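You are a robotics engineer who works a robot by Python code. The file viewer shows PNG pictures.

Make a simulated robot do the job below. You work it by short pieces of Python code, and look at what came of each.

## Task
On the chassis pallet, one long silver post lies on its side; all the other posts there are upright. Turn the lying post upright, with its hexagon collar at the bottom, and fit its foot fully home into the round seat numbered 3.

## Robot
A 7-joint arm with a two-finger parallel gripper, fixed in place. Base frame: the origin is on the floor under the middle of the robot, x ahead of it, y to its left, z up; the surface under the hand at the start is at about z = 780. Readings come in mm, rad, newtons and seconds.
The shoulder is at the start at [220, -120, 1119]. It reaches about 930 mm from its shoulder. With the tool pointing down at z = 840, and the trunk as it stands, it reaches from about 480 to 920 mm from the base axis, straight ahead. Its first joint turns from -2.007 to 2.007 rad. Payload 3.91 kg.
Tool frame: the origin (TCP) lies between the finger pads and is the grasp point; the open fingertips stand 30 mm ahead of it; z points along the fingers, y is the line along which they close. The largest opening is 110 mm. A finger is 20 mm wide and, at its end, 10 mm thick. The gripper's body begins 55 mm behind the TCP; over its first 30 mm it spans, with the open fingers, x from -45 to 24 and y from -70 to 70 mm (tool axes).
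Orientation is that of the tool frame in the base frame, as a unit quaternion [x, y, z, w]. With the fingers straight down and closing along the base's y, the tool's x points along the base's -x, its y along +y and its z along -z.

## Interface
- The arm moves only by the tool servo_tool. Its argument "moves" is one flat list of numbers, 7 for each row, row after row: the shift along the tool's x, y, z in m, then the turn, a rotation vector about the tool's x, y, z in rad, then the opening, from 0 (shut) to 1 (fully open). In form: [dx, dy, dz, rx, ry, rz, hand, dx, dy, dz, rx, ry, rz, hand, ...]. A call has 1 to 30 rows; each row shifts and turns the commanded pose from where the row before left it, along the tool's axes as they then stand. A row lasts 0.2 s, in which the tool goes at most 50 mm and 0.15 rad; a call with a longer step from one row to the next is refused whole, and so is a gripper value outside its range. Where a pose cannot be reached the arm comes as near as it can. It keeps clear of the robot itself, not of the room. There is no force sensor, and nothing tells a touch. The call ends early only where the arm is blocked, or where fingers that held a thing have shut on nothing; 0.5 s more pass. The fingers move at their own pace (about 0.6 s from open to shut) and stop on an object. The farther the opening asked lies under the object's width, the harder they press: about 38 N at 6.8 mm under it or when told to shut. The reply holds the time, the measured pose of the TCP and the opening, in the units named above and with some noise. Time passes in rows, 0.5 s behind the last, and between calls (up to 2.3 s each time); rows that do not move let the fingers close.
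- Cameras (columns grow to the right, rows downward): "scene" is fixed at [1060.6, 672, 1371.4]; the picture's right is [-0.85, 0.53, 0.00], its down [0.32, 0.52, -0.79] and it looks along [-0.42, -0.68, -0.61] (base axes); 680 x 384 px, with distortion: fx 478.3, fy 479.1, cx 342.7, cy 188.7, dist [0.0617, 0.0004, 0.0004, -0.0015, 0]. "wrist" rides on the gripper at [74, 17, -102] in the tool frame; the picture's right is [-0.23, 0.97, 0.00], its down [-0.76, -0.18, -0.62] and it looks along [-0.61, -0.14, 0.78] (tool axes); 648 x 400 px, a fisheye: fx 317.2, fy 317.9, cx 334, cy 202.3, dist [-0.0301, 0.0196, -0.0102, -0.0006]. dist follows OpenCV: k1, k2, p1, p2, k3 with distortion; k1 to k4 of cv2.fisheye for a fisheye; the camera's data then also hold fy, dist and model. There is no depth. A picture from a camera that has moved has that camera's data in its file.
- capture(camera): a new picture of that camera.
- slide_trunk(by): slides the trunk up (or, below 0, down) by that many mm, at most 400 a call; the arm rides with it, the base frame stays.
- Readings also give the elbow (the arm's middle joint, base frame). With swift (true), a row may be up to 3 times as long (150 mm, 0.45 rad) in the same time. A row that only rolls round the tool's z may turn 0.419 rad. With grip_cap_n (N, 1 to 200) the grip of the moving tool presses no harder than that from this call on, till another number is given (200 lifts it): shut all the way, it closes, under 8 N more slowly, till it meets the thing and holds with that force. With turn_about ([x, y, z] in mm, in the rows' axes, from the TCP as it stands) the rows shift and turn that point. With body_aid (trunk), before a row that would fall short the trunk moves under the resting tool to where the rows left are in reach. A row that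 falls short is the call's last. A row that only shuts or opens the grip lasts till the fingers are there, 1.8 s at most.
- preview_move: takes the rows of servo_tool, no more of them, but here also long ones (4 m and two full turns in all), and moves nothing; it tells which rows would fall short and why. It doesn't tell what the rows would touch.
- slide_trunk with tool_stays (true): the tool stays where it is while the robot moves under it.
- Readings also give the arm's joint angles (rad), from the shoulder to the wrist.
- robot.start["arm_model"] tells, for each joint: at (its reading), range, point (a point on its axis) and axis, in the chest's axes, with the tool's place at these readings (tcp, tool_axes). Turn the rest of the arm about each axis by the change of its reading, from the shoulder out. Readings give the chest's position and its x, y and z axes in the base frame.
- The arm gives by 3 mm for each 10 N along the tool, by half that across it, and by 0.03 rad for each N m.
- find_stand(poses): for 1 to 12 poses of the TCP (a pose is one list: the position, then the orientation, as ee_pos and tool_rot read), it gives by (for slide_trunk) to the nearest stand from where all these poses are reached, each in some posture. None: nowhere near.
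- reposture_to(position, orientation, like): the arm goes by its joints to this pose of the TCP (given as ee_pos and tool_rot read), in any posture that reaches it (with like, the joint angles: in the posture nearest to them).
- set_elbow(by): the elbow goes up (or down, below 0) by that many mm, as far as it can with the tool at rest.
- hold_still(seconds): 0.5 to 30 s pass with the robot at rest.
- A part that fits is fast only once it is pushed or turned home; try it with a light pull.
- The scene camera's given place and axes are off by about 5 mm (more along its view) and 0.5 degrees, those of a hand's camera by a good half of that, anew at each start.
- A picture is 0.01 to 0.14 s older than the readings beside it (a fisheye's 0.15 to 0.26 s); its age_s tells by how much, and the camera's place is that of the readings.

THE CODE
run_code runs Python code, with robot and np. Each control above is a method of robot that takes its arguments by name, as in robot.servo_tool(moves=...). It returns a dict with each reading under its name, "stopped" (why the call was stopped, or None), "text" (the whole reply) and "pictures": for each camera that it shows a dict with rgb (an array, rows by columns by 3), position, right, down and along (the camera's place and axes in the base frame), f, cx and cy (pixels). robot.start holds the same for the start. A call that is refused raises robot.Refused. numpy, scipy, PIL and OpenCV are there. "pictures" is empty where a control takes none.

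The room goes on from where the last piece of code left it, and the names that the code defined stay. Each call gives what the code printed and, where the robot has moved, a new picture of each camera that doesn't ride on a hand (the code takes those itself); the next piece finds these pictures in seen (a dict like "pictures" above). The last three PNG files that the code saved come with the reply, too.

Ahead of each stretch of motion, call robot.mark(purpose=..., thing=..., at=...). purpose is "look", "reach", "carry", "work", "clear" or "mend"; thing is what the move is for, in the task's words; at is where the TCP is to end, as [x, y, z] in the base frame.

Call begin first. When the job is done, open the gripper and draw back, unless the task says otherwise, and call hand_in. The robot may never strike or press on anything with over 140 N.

Request:
begin()

```text
The code runs in /workdir/runs/start0.
t: 0.0
ee_pos: [622.9, 239.6, 1064.2]
tool_rot: [0.0, 1.0, 0.0, -0.001]
gripper_width: 109.8
joint angles: [-0.724, 0.56, 0.007, 1.587, -0.003, 0.995, 0.731]
elbow: [395.8, 36.0, 1424.3]
trunk travel left (down, up): [-694.0, 296.0]
chest position: [221.0, -0.2, 1119.3]
chest axes: [[1.0, 0.0004, -0.0009], [-0.0004, 1.0, 0.0], [0.0009, 0.0, 1.0]]
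at 0 s; pictures: scene
```

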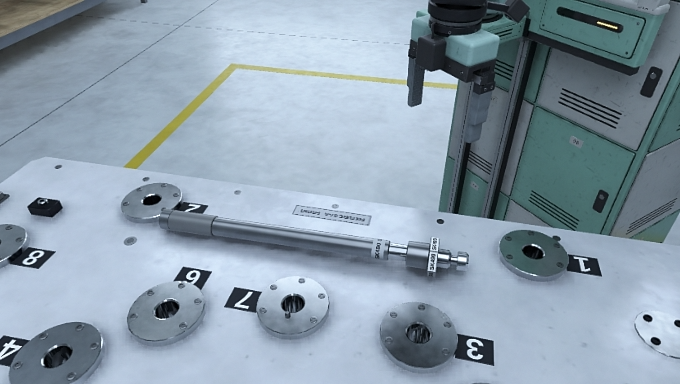

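```python
import json, cv2
from PIL import Image
st=robot.start
for k,v in st.items():
    if k not in('pictures',): print(k, v)
s=robot.capture(camera='scene'); w=robot.capture(camera='wrist')
print(w['text'])
for r in (s,w):
    for n,p in r['pictures'].items():
        print(n,{k:v for k,v in p.items() if k!='rgb'})
S0=s['pictures']['scene'];W0=w['pictures']['wrist']
Image.fromarray(S0['rgb']).resize((2040,1152),Image.LANCZOS).save('s0.png')
Image.fromarray(W0['rgb']).resize((1944,1200),Image.LANCZOS).save('w0.png')
```

```text
stopped None
text t: 0.0
ee_pos: [622.9, 239.6, 1064.2]
tool_rot: [0.0, 1.0, 0.0, -0.001]
gripper_width: 109.8
joint angles: [-0.724, 0.56, 0.007, 1.587, -0.003, 0.995, 0.731]
elbow: [395.8, 36.0, 1424.3]
trunk travel left (down, up): [-694.0, 296.0]
chest position: [221.0, -0.2, 1119.3]
chest axes: [[1.0, 0.0004, -0.0009], [-0.0004, 1.0, 0.0], [0.0009, 0.0, 1.0]]
t 0.0
ee_pos [622.9, 239.6, 1064.2]
tool_rot [0.0, 1.0, 0.0, -0.001]
gripper_width 109.8
joint angles [-0.724, 0.56, 0.007, 1.587, -0.003, 0.995, 0.731]
elbow [395.8, 36.0, 1424.3]
trunk travel left (down, up) [-694.0, 296.0]
chest position [221.0, -0.2, 1119.3]
chest axes [[1.0, 0.0004, -0.0009], [-0.0004, 1.0, 0.0], [0.0009, 0.0, 1.0]]
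arm_model {'at': [-0.72484, 0.5599, 0.00628, 1.58703, -0.00384, 0.99466, 0.73182], 'range': [[-1.95477, 1.95477], [-0.31416, 2.70526], [-2.56563, 2.56563], [0.03491, 2.56563], [-2.86234, 2.86234], [-2.00713, 2.00713], [-3.00197, 3.00197]], 'point': [[-0.9, -120.0, -99.6], [-1.0, -120.0, 0.4], [44.4, -79.7, 97.5], [174.4, 35.9, 303.7], [257.5, 110.3, 276.7], [401.1, 239.3, 151.5], [401.1, 239.4, 81.5]], 'axis': [[0.0009, 0.0, -1.0], [-0.6629, 0.7487, -0.0006], [0.3969, 0.3521, 0.8477], [-0.6669, 0.7451, 0.0027], [0.6241, 0.5606, -0.5442], [-0.6685, 0.7437, -0.0004], [0.0008, 0.0002, -1.0]], 'slides': [False, False, False, False, False, False, False], 'tcp': [401.2, 239.4, -53.5], 'tool_axes': [[-1.0, -0.0003, -0.0008], [-0.0003, 1.0, 0.0002], [0.0008, 0.0002, -1.0]]}
taken
scene {'position': array([1060.6,  672. , 1371.4]), 'right': array([-0.8503,  0.5263,  0.    ]), 'down': array([ 0.3198,  0.5167, -0.7941]), 'along': array([-0.418 , -0.6753, -0.6077]), 'f': 478.3, 'cx': 342.7, 'cy': 188.7, 'fy': 479.1, 'dist': array([ 0.0617,  0.0004,  0.0004, -0.0015,  0.    ]), 'model': 'radial', 'age_s': 0.05}
wrist {'position': array([ 549.5,  257. , 1166.7]), 'right': array([2.271e-01, 9.739e-01, 4.000e-04]), 'down': array([ 0.7618, -0.178 ,  0.623 ]), 'along': array([ 0.6067, -0.1413, -0.7823]), 'f': 317.2, 'cx': 334.0, 'cy': 202.3, 'fy': 317.9, 'dist': array([-0.0301,  0.0196, -0.0102, -0.0006]), 'model': 'fisheye', 'age_s': 0.229}
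at 0 s; pictures: w0.png
```

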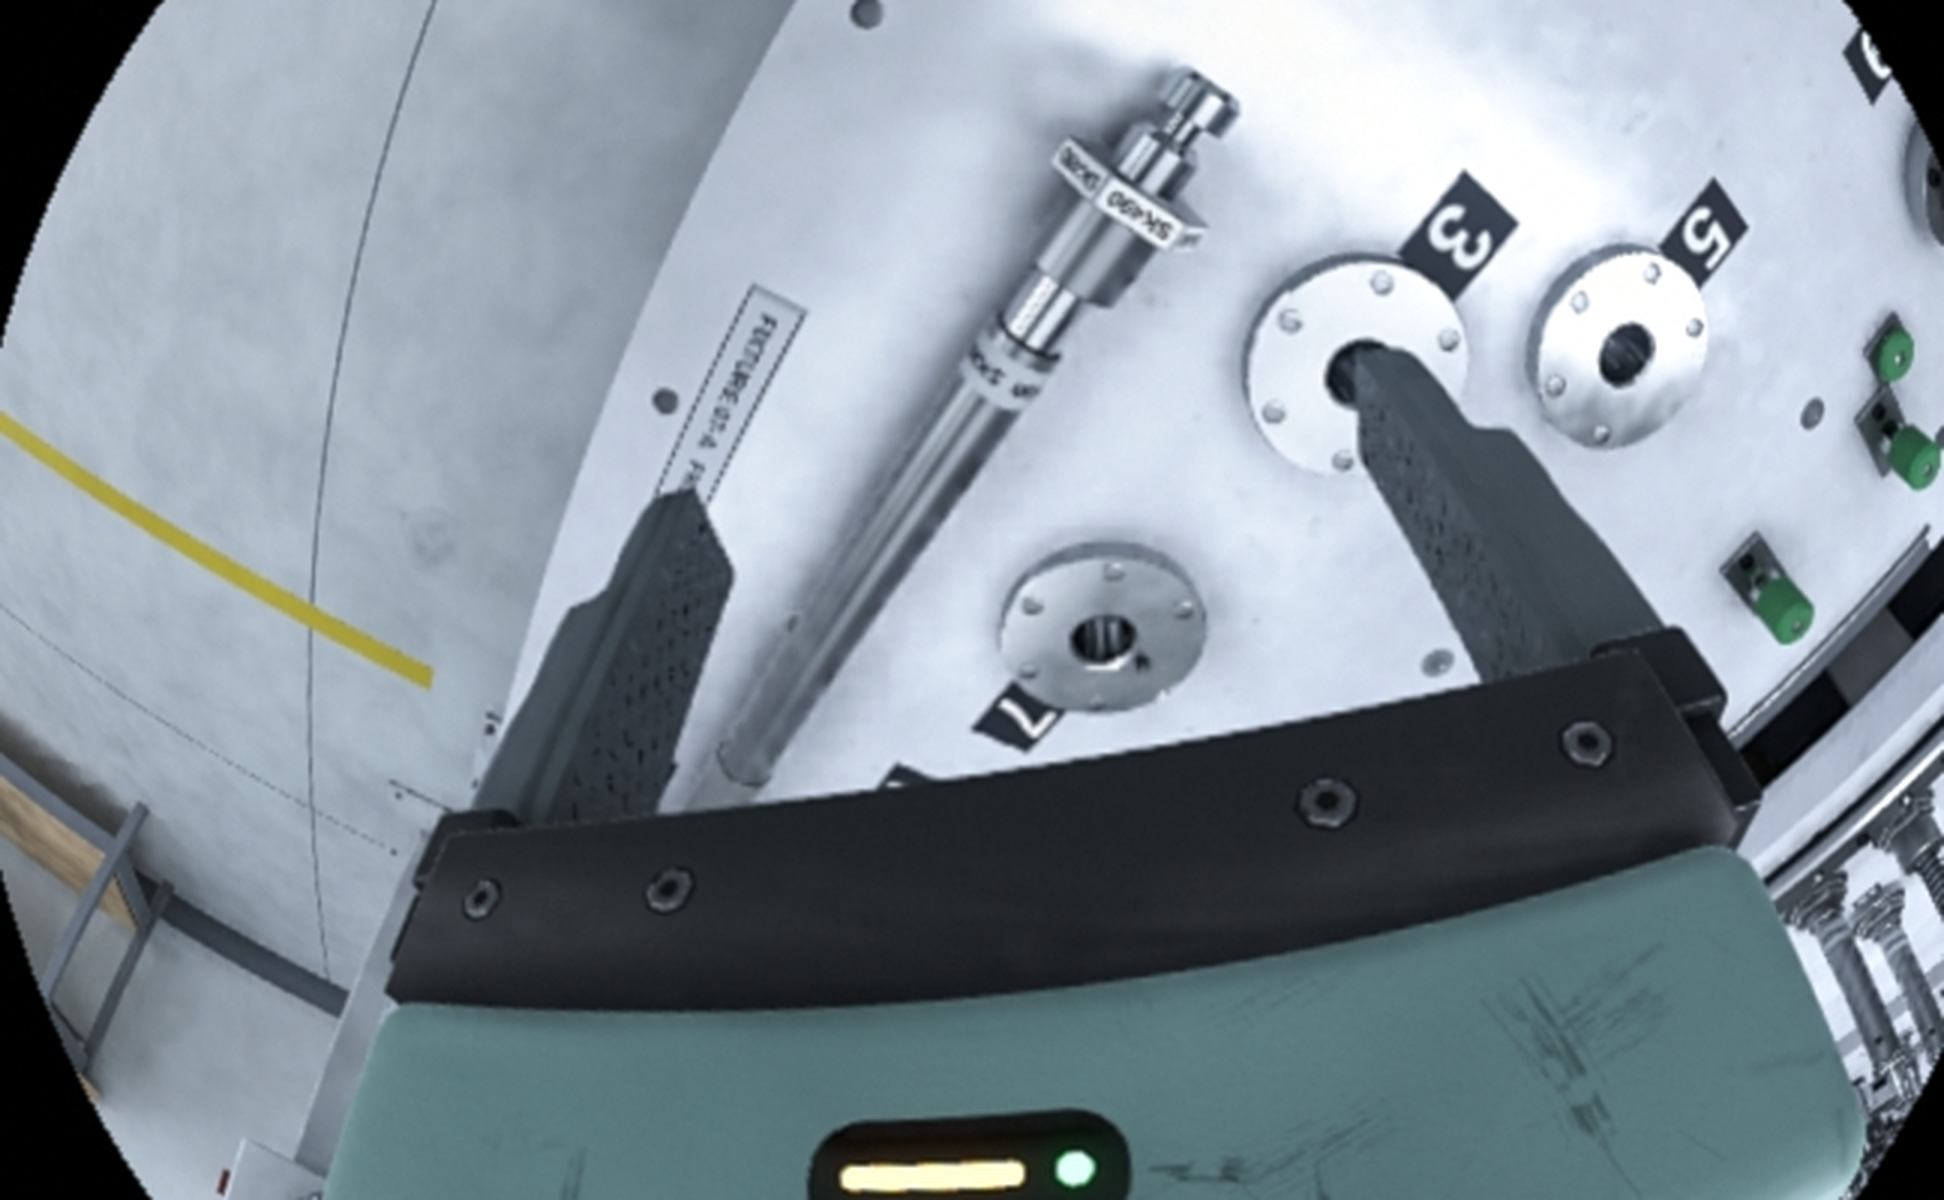

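View /workdir/runs/start0/s0.png

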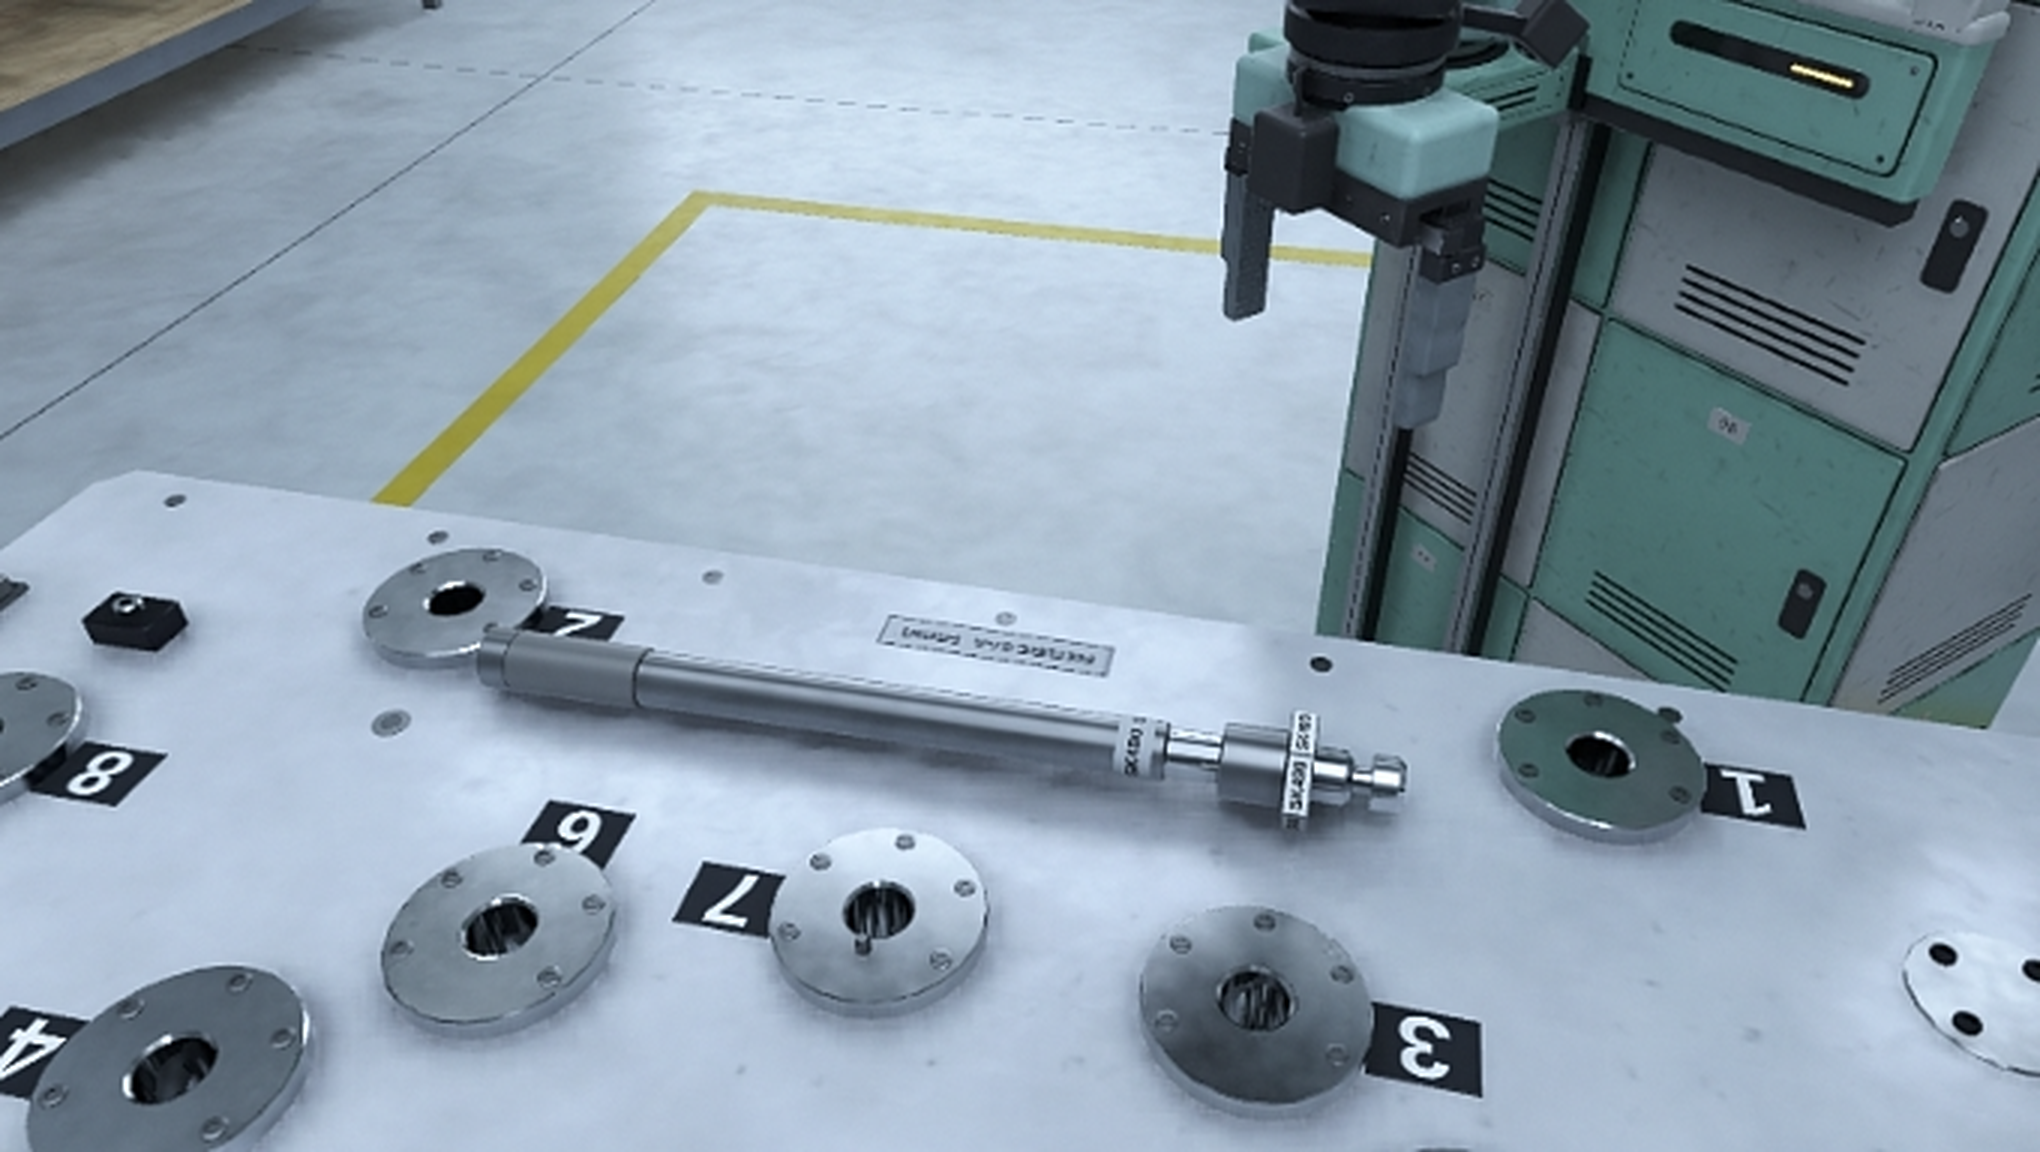

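```python
from scipy.spatial.transform import Rotation as Rot
from scipy.optimize import least_squares
def KD(p):
    return np.array([[p['f'],0,p['cx']],[0,p['fy'],p['cy']],[0,0,1.]]), np.array(p['dist'],float)
def Rc(p):
    R=np.array([p['right'],p['down'],p['along']],float).T
    u,_,vt=np.linalg.svd(R); return u@vt
def ray(p,uv):
    K,D=KD(p); pts=np.array(uv,float).reshape(-1,1,2)
    if p['model']=='fisheye': n=cv2.fisheye.undistortPoints(pts,K,D.reshape(4,1))
    else: n=cv2.undistortPoints(pts,K,D)
    n=n.reshape(-1,2); d=np.c_[n,np.ones(len(n))]@Rc(p).T
    d/=np.linalg.norm(d,axis=1)[:,None]
    return d if len(d)>1 else d[0]
def proj(p,X):
    X=np.array(X,float).reshape(-1,3); c=(X-p['position'])@Rc(p); K,D=KD(p)
    if p['model']=='fisheye':
        r=np.hypot(c[:,0],c[:,1]); th=np.arctan2(r,c[:,2])
        td=th*(1+D[0]*th**2+D[1]*th**4+D[2]*th**6+D[3]*th**8)
        s=td/np.maximum(r,1e-9)
        o=np.c_[K[0,0]*c[:,0]*s+K[0,2],K[1,1]*c[:,1]*s+K[1,2]]
    else:
        o=cv2.projectPoints(c.reshape(-1,1,3),np.zeros(3),np.zeros(3),K,D)[0].reshape(-1,2)
    return o if len(o)>1 else o[0]
def onz(p,uv,z):
    d=ray(p,uv); o=np.array(p['position']); return o+d*((z-o[2])/d[...,2])[...,None] if d.ndim>1 else o+d*(z-o[2])/d[2]
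def tri(obs):
    A=np.zeros((3,3));b=np.zeros(3)
    for p,uv in obs:
        d=ray(p,uv);M=np.eye(3)-np.outer(d,d);A+=M;b+=M@p['position']
    X=np.linalg.solve(A,b)
    return X,[np.linalg.norm(np.cross(X-p['position'],ray(p,uv))) for p,uv in obs]
def up(uv,k=3): return ((uv[0]+.5)/k-.5,(uv[1]+.5)/k-.5)
np.set_printoptions(precision=2,suppress=True,linewidth=150)
pairs={'seat7':((878,909),(1103,640)),'seat3':((1256,998),(1362,375)),'hole_dark':((1321,663),(866,12)),'hole2':((1005,618),(665,401)),
'foot tip':((1405,777),(1207,82)),'hex':((1300,770),(1128,195)),'sleeve':((643,678),(745,763)),'lab3 corner':((1482,1097),(1517,224)),'lab3 c2':((1480,1017),(1465,171)),'pin7':((863,945),(1142,662))}
for k,(a,b) in pairs.items():
    print(k,*tri([(S0,up(a)),(W0,up(b))]), onz(S0,up(a),780),onz(W0,up(b),780))
def crop(p,box,k,name,pts=None):
    im=Image.fromarray(p['rgb'] if isinstance(p,dict) else p).crop(box); im=im.resize((im.width*k,im.height*k),Image.BICUBIC)
    a=np.array(im)
    if pts is not None:
        for q in np.array(pts).reshape(-1,2):
            cv2.circle(a,(int(round((q[0]-box[0]+.5)*k-.5)),int(round((q[1]-box[1]+.5)*k-.5))),1,(255,0,0),-1)
    Image.fromarray(a).save(name); return a
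def avg(cam,n=8):
    ps=[robot.capture(camera=cam)['pictures'][cam] for i in range(n)]
    p=dict(ps[-1]); p['rgb']=np.mean([q['rgb'].astype(float) for q in ps],0).round().astype(np.uint8)
    for k in('position','right','down','along'): p[k]=np.mean([q[k] for q in ps],0)
    return p
crop(S0,(350,215,490,295),12,'a.png');crop(W0,(310,10,440,150),9,'b.png')
```

```text
seat7 [875.24 232.67 792.01] [np.float64(3.0822806378387857), np.float64(3.0822806378389656)] [872.4  220.08 780.  ] [883.   234.42 780.  ]
seat3 [747.17 374.14 794.36] [np.float64(2.443888235528741), np.float64(2.443888235528697)] [740.82 364.67 780.  ] [753.13 380.59 780.  ]
hole_dark [553.42 200.51 784.8 ] [np.float64(3.1287227923308247), np.float64(3.1287227923307426)] [550.86 193.87 780.  ] [551.55 202.35 780.  ]
hole2 [695.32  57.42 779.97] [np.float64(3.6681584000660488), np.float64(3.6681584000660403)] [695.63  52.69 780.  ] [693.09  61.15 780.  ]
foot tip [604.29 318.35 816.82] [np.float64(1.8861897585506564), np.float64(1.8861897585506806)] [575.35 293.39 780.  ] [608.72 326.42 780.  ]
hex [644.37 281.9  811.24] [np.float64(2.1848719551536435), np.float64(2.1848719551536626)] [622.39 258.16 780.  ] [651.2  285.94 780.  ]
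sleeve [917.94  11.07 798.16] [np.float64(3.2135349790964343), np.float64(3.2135349790965897)] [913.74 -14.75 780.  ] [932.85   2.74 780.  ]
lab3 corner [687.11 460.62 782.41] [np.float64(1.5023541311608666), np.float64(1.5023541311610704)] [686.73 458.74 780.  ] [687.06 463.14 780.  ]
lab3 c2 [659.21 432.32 786.5 ] [np.float64(1.9825114818026026), np.float64(1.9825114818024485)] [656.28 428.32 780.  ] [659.83 436.94 780.  ]
pin7 [892.38 250.74 795.19] [np.float64(3.0089002573025505), np.float64(3.008900257302791)] [888.99 236.27 780.  ] [903.69 252.92 780.  ]
at 0 s; pictures: a.png, b.png
```

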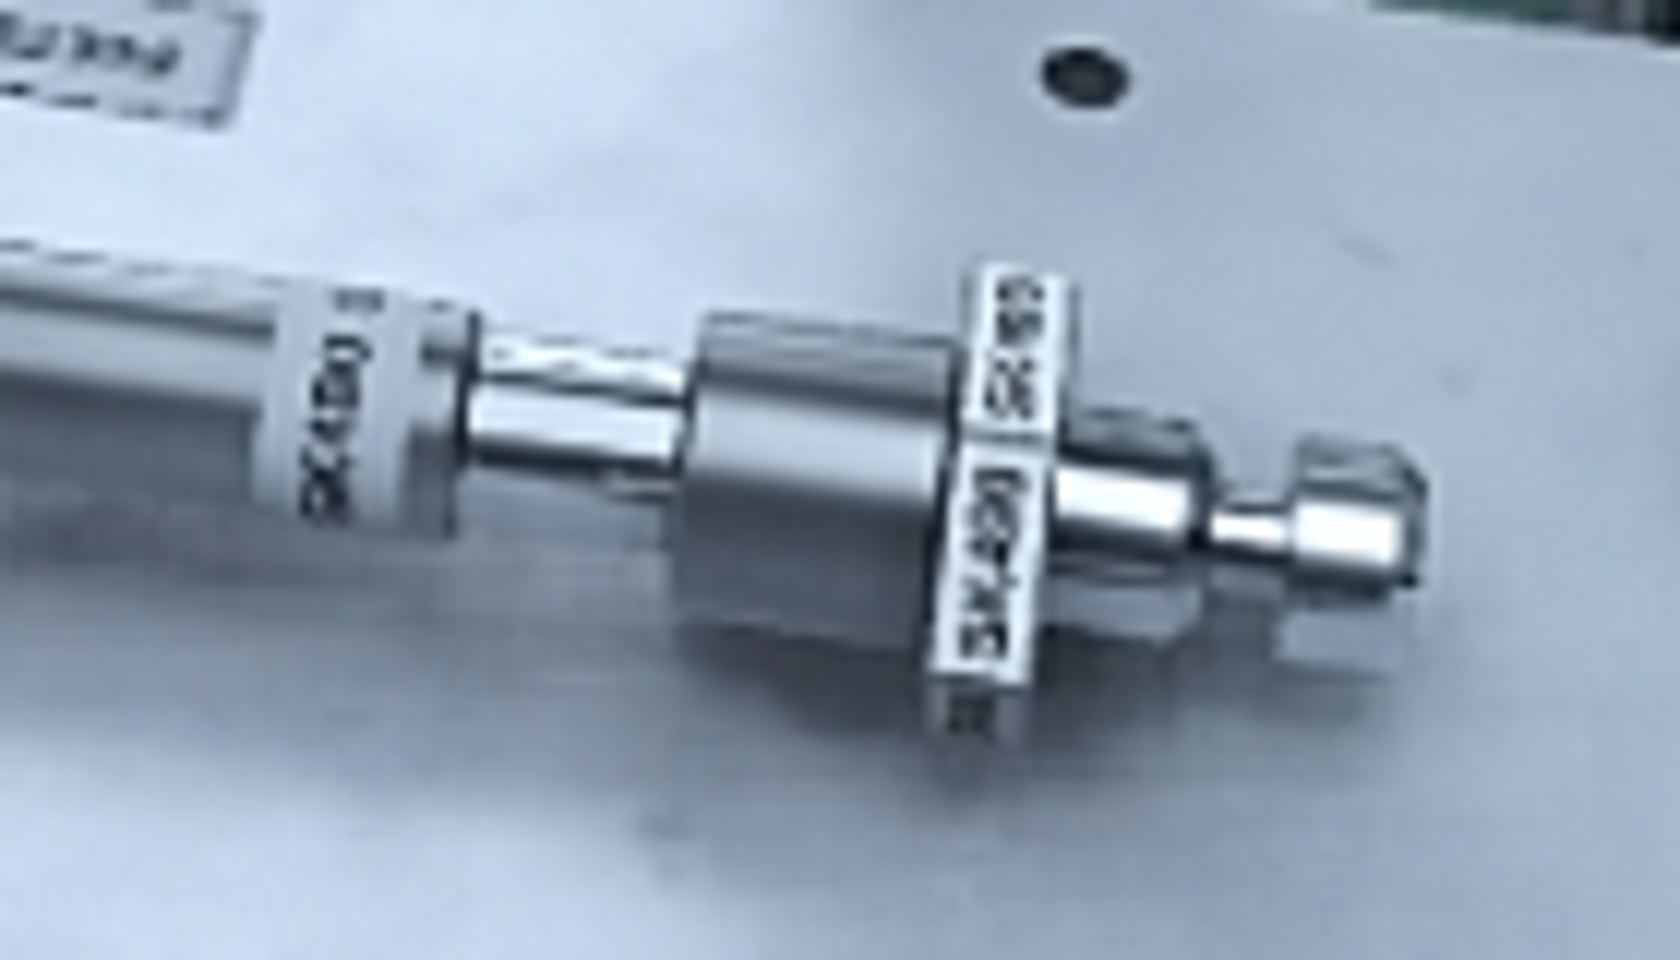

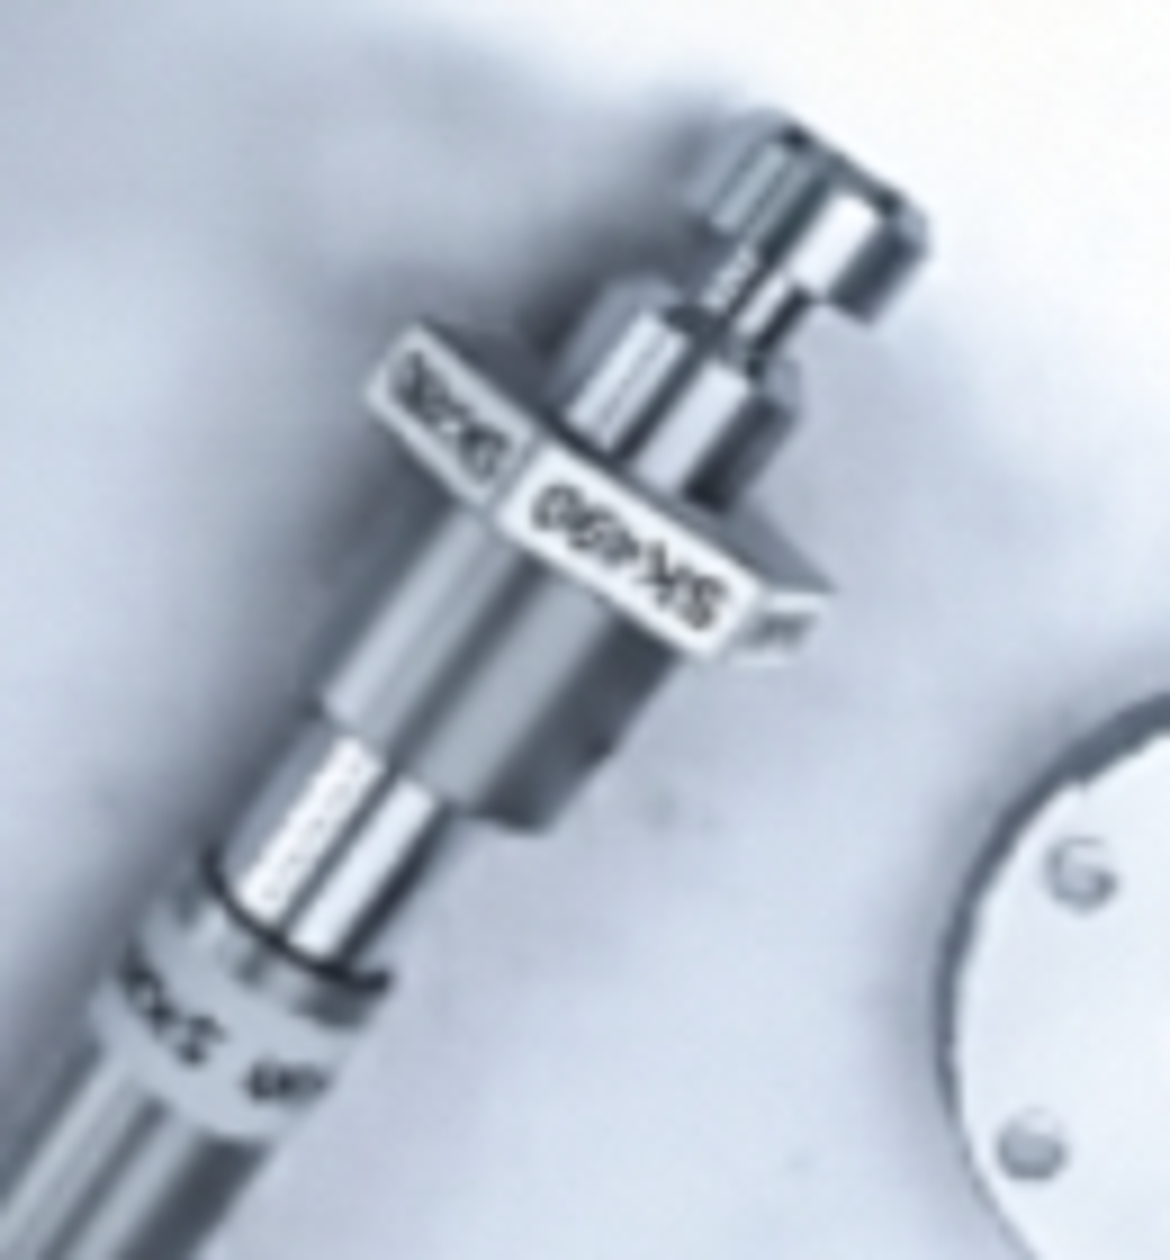

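```python
S0=avg('scene',12);W0=avg('wrist',12)
def ortho(p,z,x0,x1,y0,y1,res=1.0,grid=100):
    xs=np.arange(x1,x0,-res);ys=np.arange(y1,y0,-res)
    Y,X=np.meshgrid(ys,xs);P=np.c_[X.ravel(),Y.ravel(),np.full(X.size,z)]
    uv=proj(p,P).astype(np.float32)
    c=(P-p['position'])@Rc(p); 
    if p['model']!='fisheye': uv[c[:,2]<50]=-10
    a=cv2.remap(p['rgb'],uv[:,0].reshape(X.shape),uv[:,1].reshape(X.shape),cv2.INTER_CUBIC)
    if grid:
        for x in range(int(np.ceil(x0/grid))*grid,int(x1),grid):
            r=int((x1-x)/res);cv2.line(a,(0,r),(a.shape[1],r),(255,255,0),1);cv2.putText(a,'x%d'%x,(2,r-2),0,.5,(255,0,0),1)
        for y in range(int(np.ceil(y0/grid))*grid,int(y1),grid):
            r=int((y1-y)/res);cv2.line(a,(r,0),(r,a.shape[0]),(255,255,0),1);cv2.putText(a,'y%d'%y,(r+2,12),0,.5,(255,0,0),1)
    return a
Image.fromarray(ortho(S0,790,300,1400,-400,900)).save('a.png')
Image.fromarray(ortho(W0,790,300,1600,-400,1300)).save('b.png')
crop(W0,(500,0,648,400),4,'c.png');
print(robot.capture(camera='wrist')['text'])
```

```text
taken
at 0 s; pictures: a.png, b.png, c.png
```

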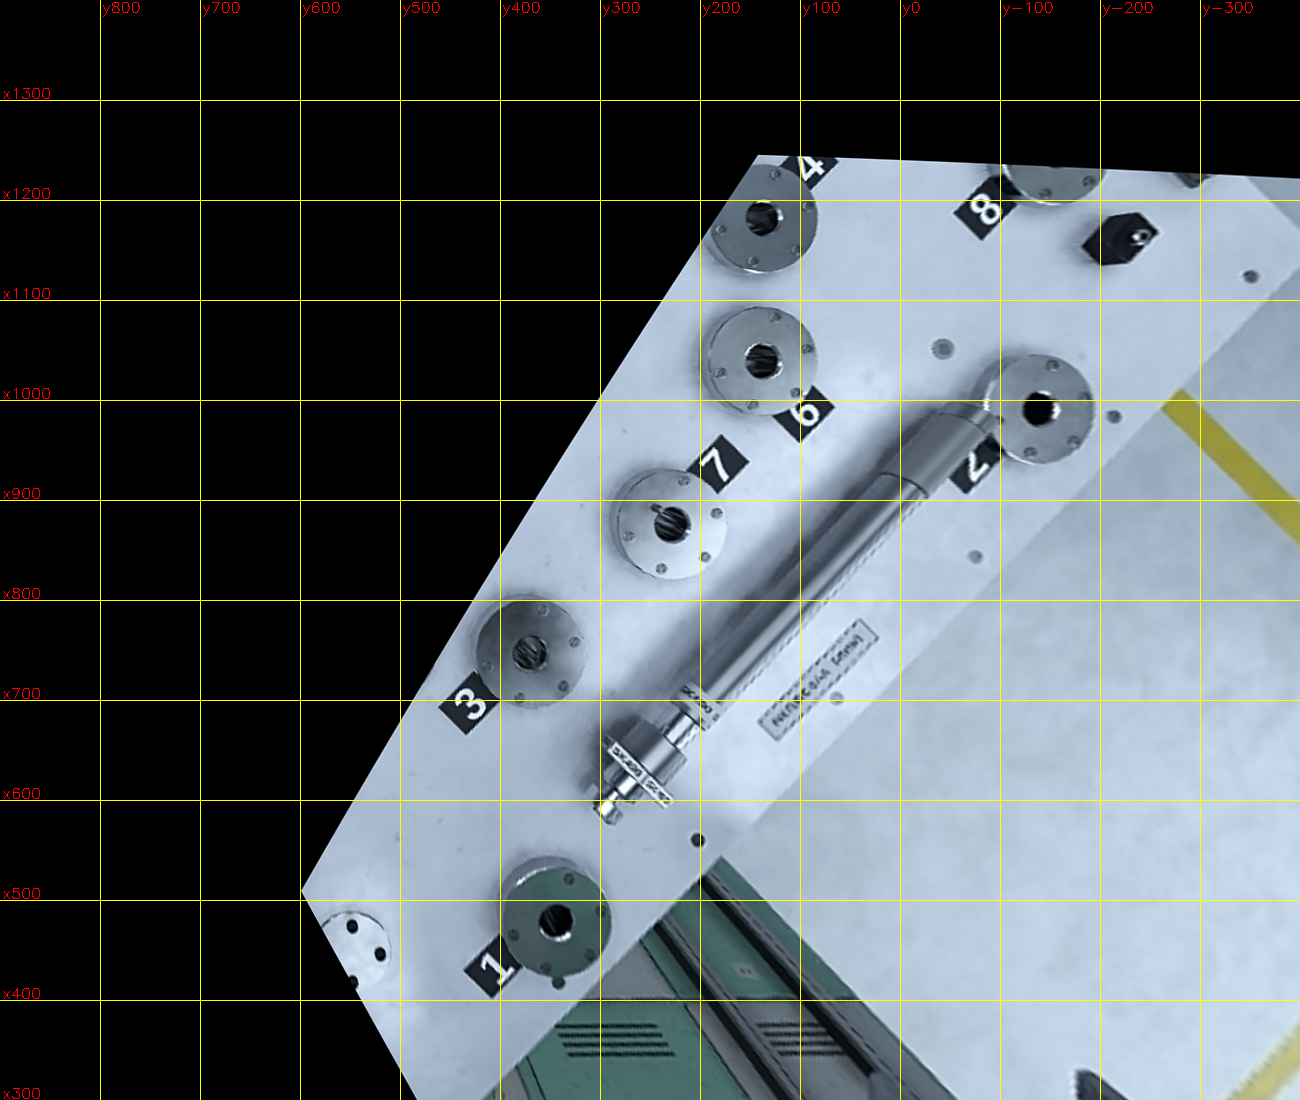

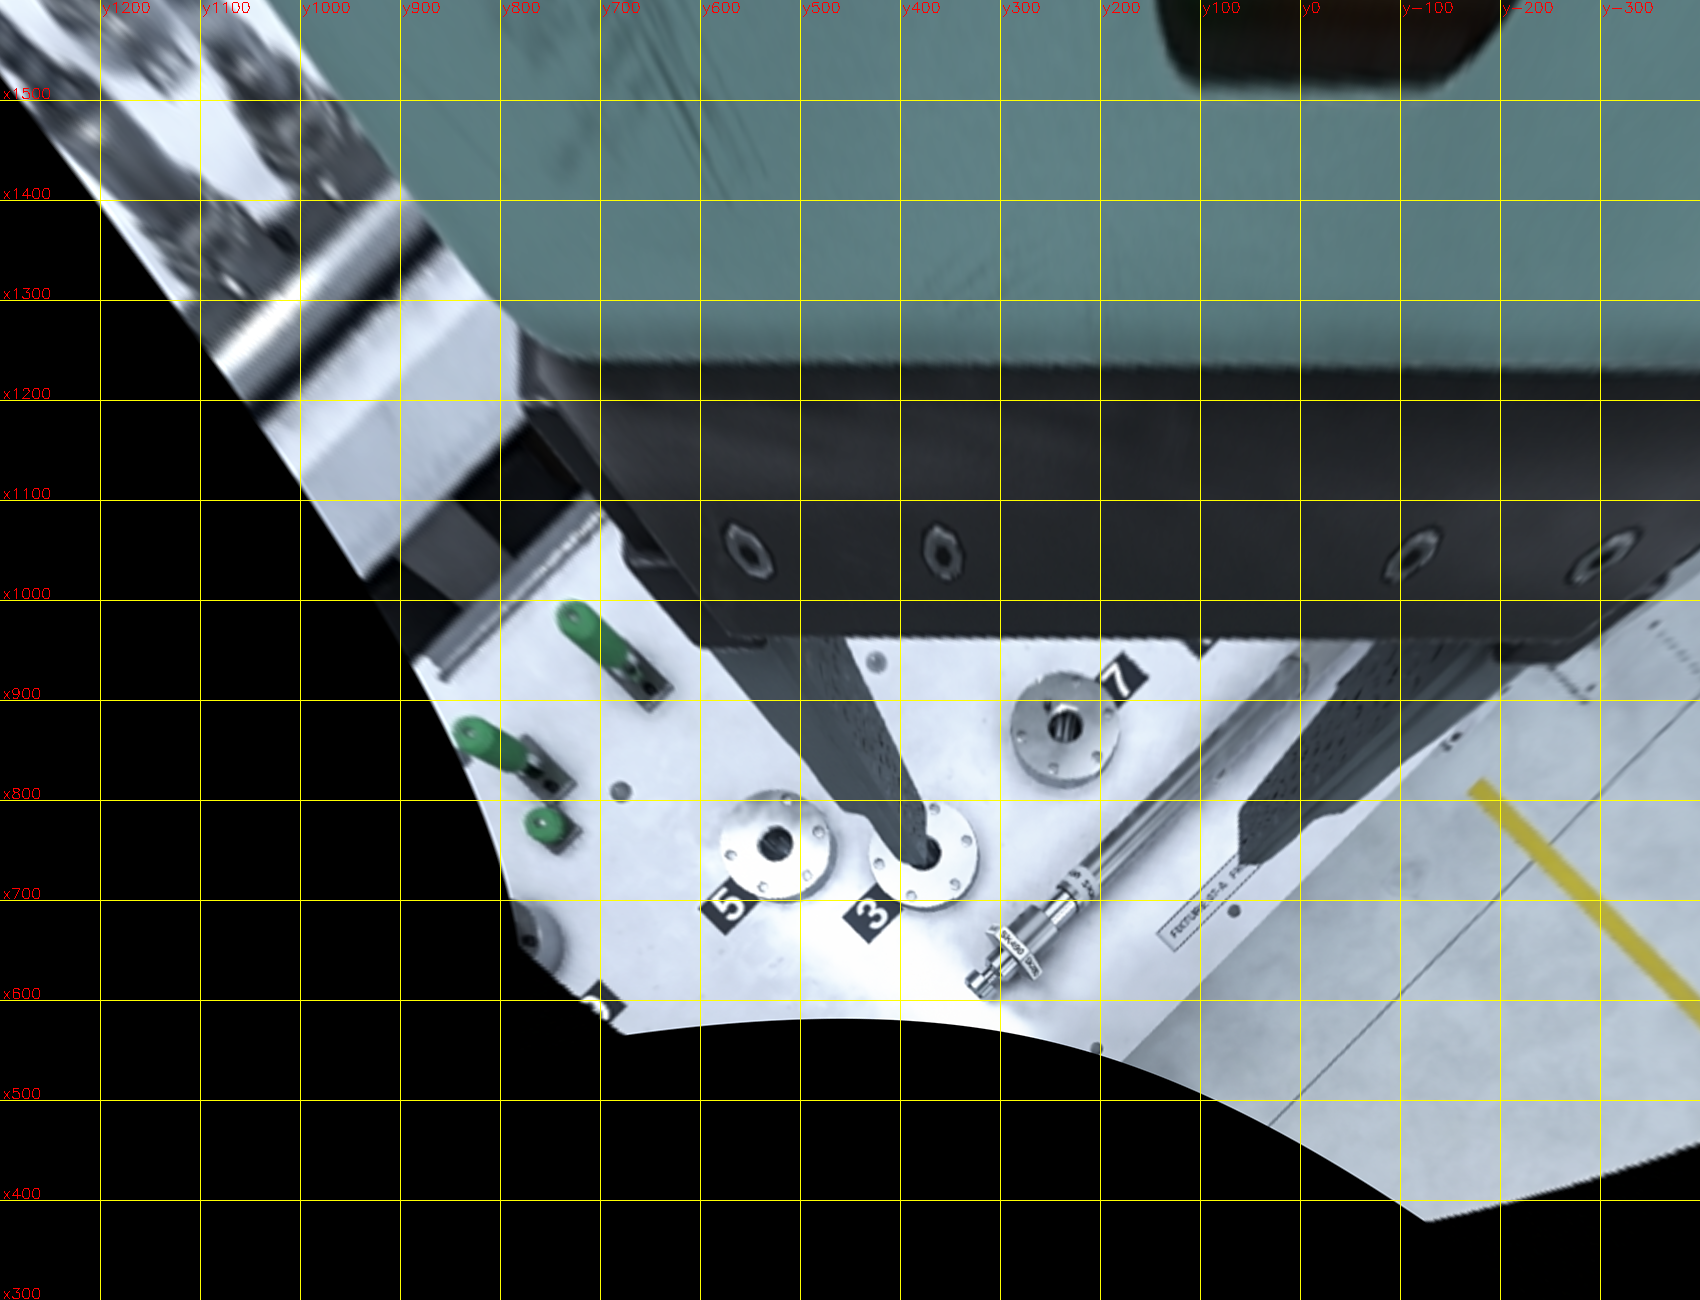

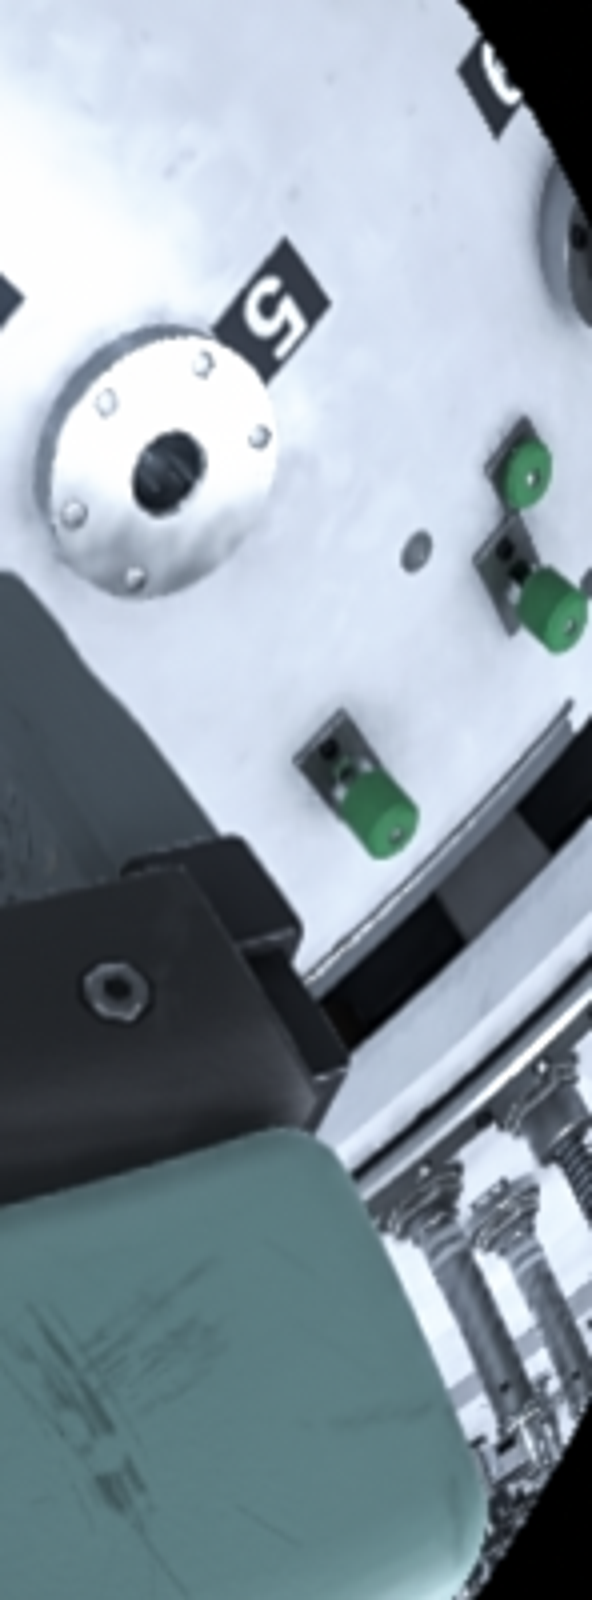

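```python
Image.fromarray(ortho(S0,782,520,1020,-20,520,res=0.35,grid=0)).save('a.png')
Image.fromarray(ortho(W0,782,520,1020,-20,520,res=0.35,grid=0)).save('b.png')
ps=[robot.capture(camera='wrist') for i in range(4)]
for q in ps: print({k:v for k,v in q.items() if k!='pictures'}, q['pictures']['wrist']['position'],q['pictures']['wrist']['right']*1000, q['pictures']['wrist']['rgb'][100,100])
```

```text
{'stopped': None, 'text': 'taken', 'taken': ''} [ 549.5  257.  1166.7] [227.1 973.9   0.4] [180 194 206]
{'stopped': None, 'text': 'taken', 'taken': ''} [ 549.5  257.  1166.7] [227.1 973.9   0.4] [193 207 220]
{'stopped': None, 'text': 'taken', 'taken': ''} [ 549.5  257.  1166.7] [227.1 973.9   0.4] [188 202 217]
{'stopped': None, 'text': 'taken', 'taken': ''} [ 549.5  257.  1166.7] [227.1 973.9   0.4] [188 203 216]
at 0 s; pictures: a.png, b.png
```

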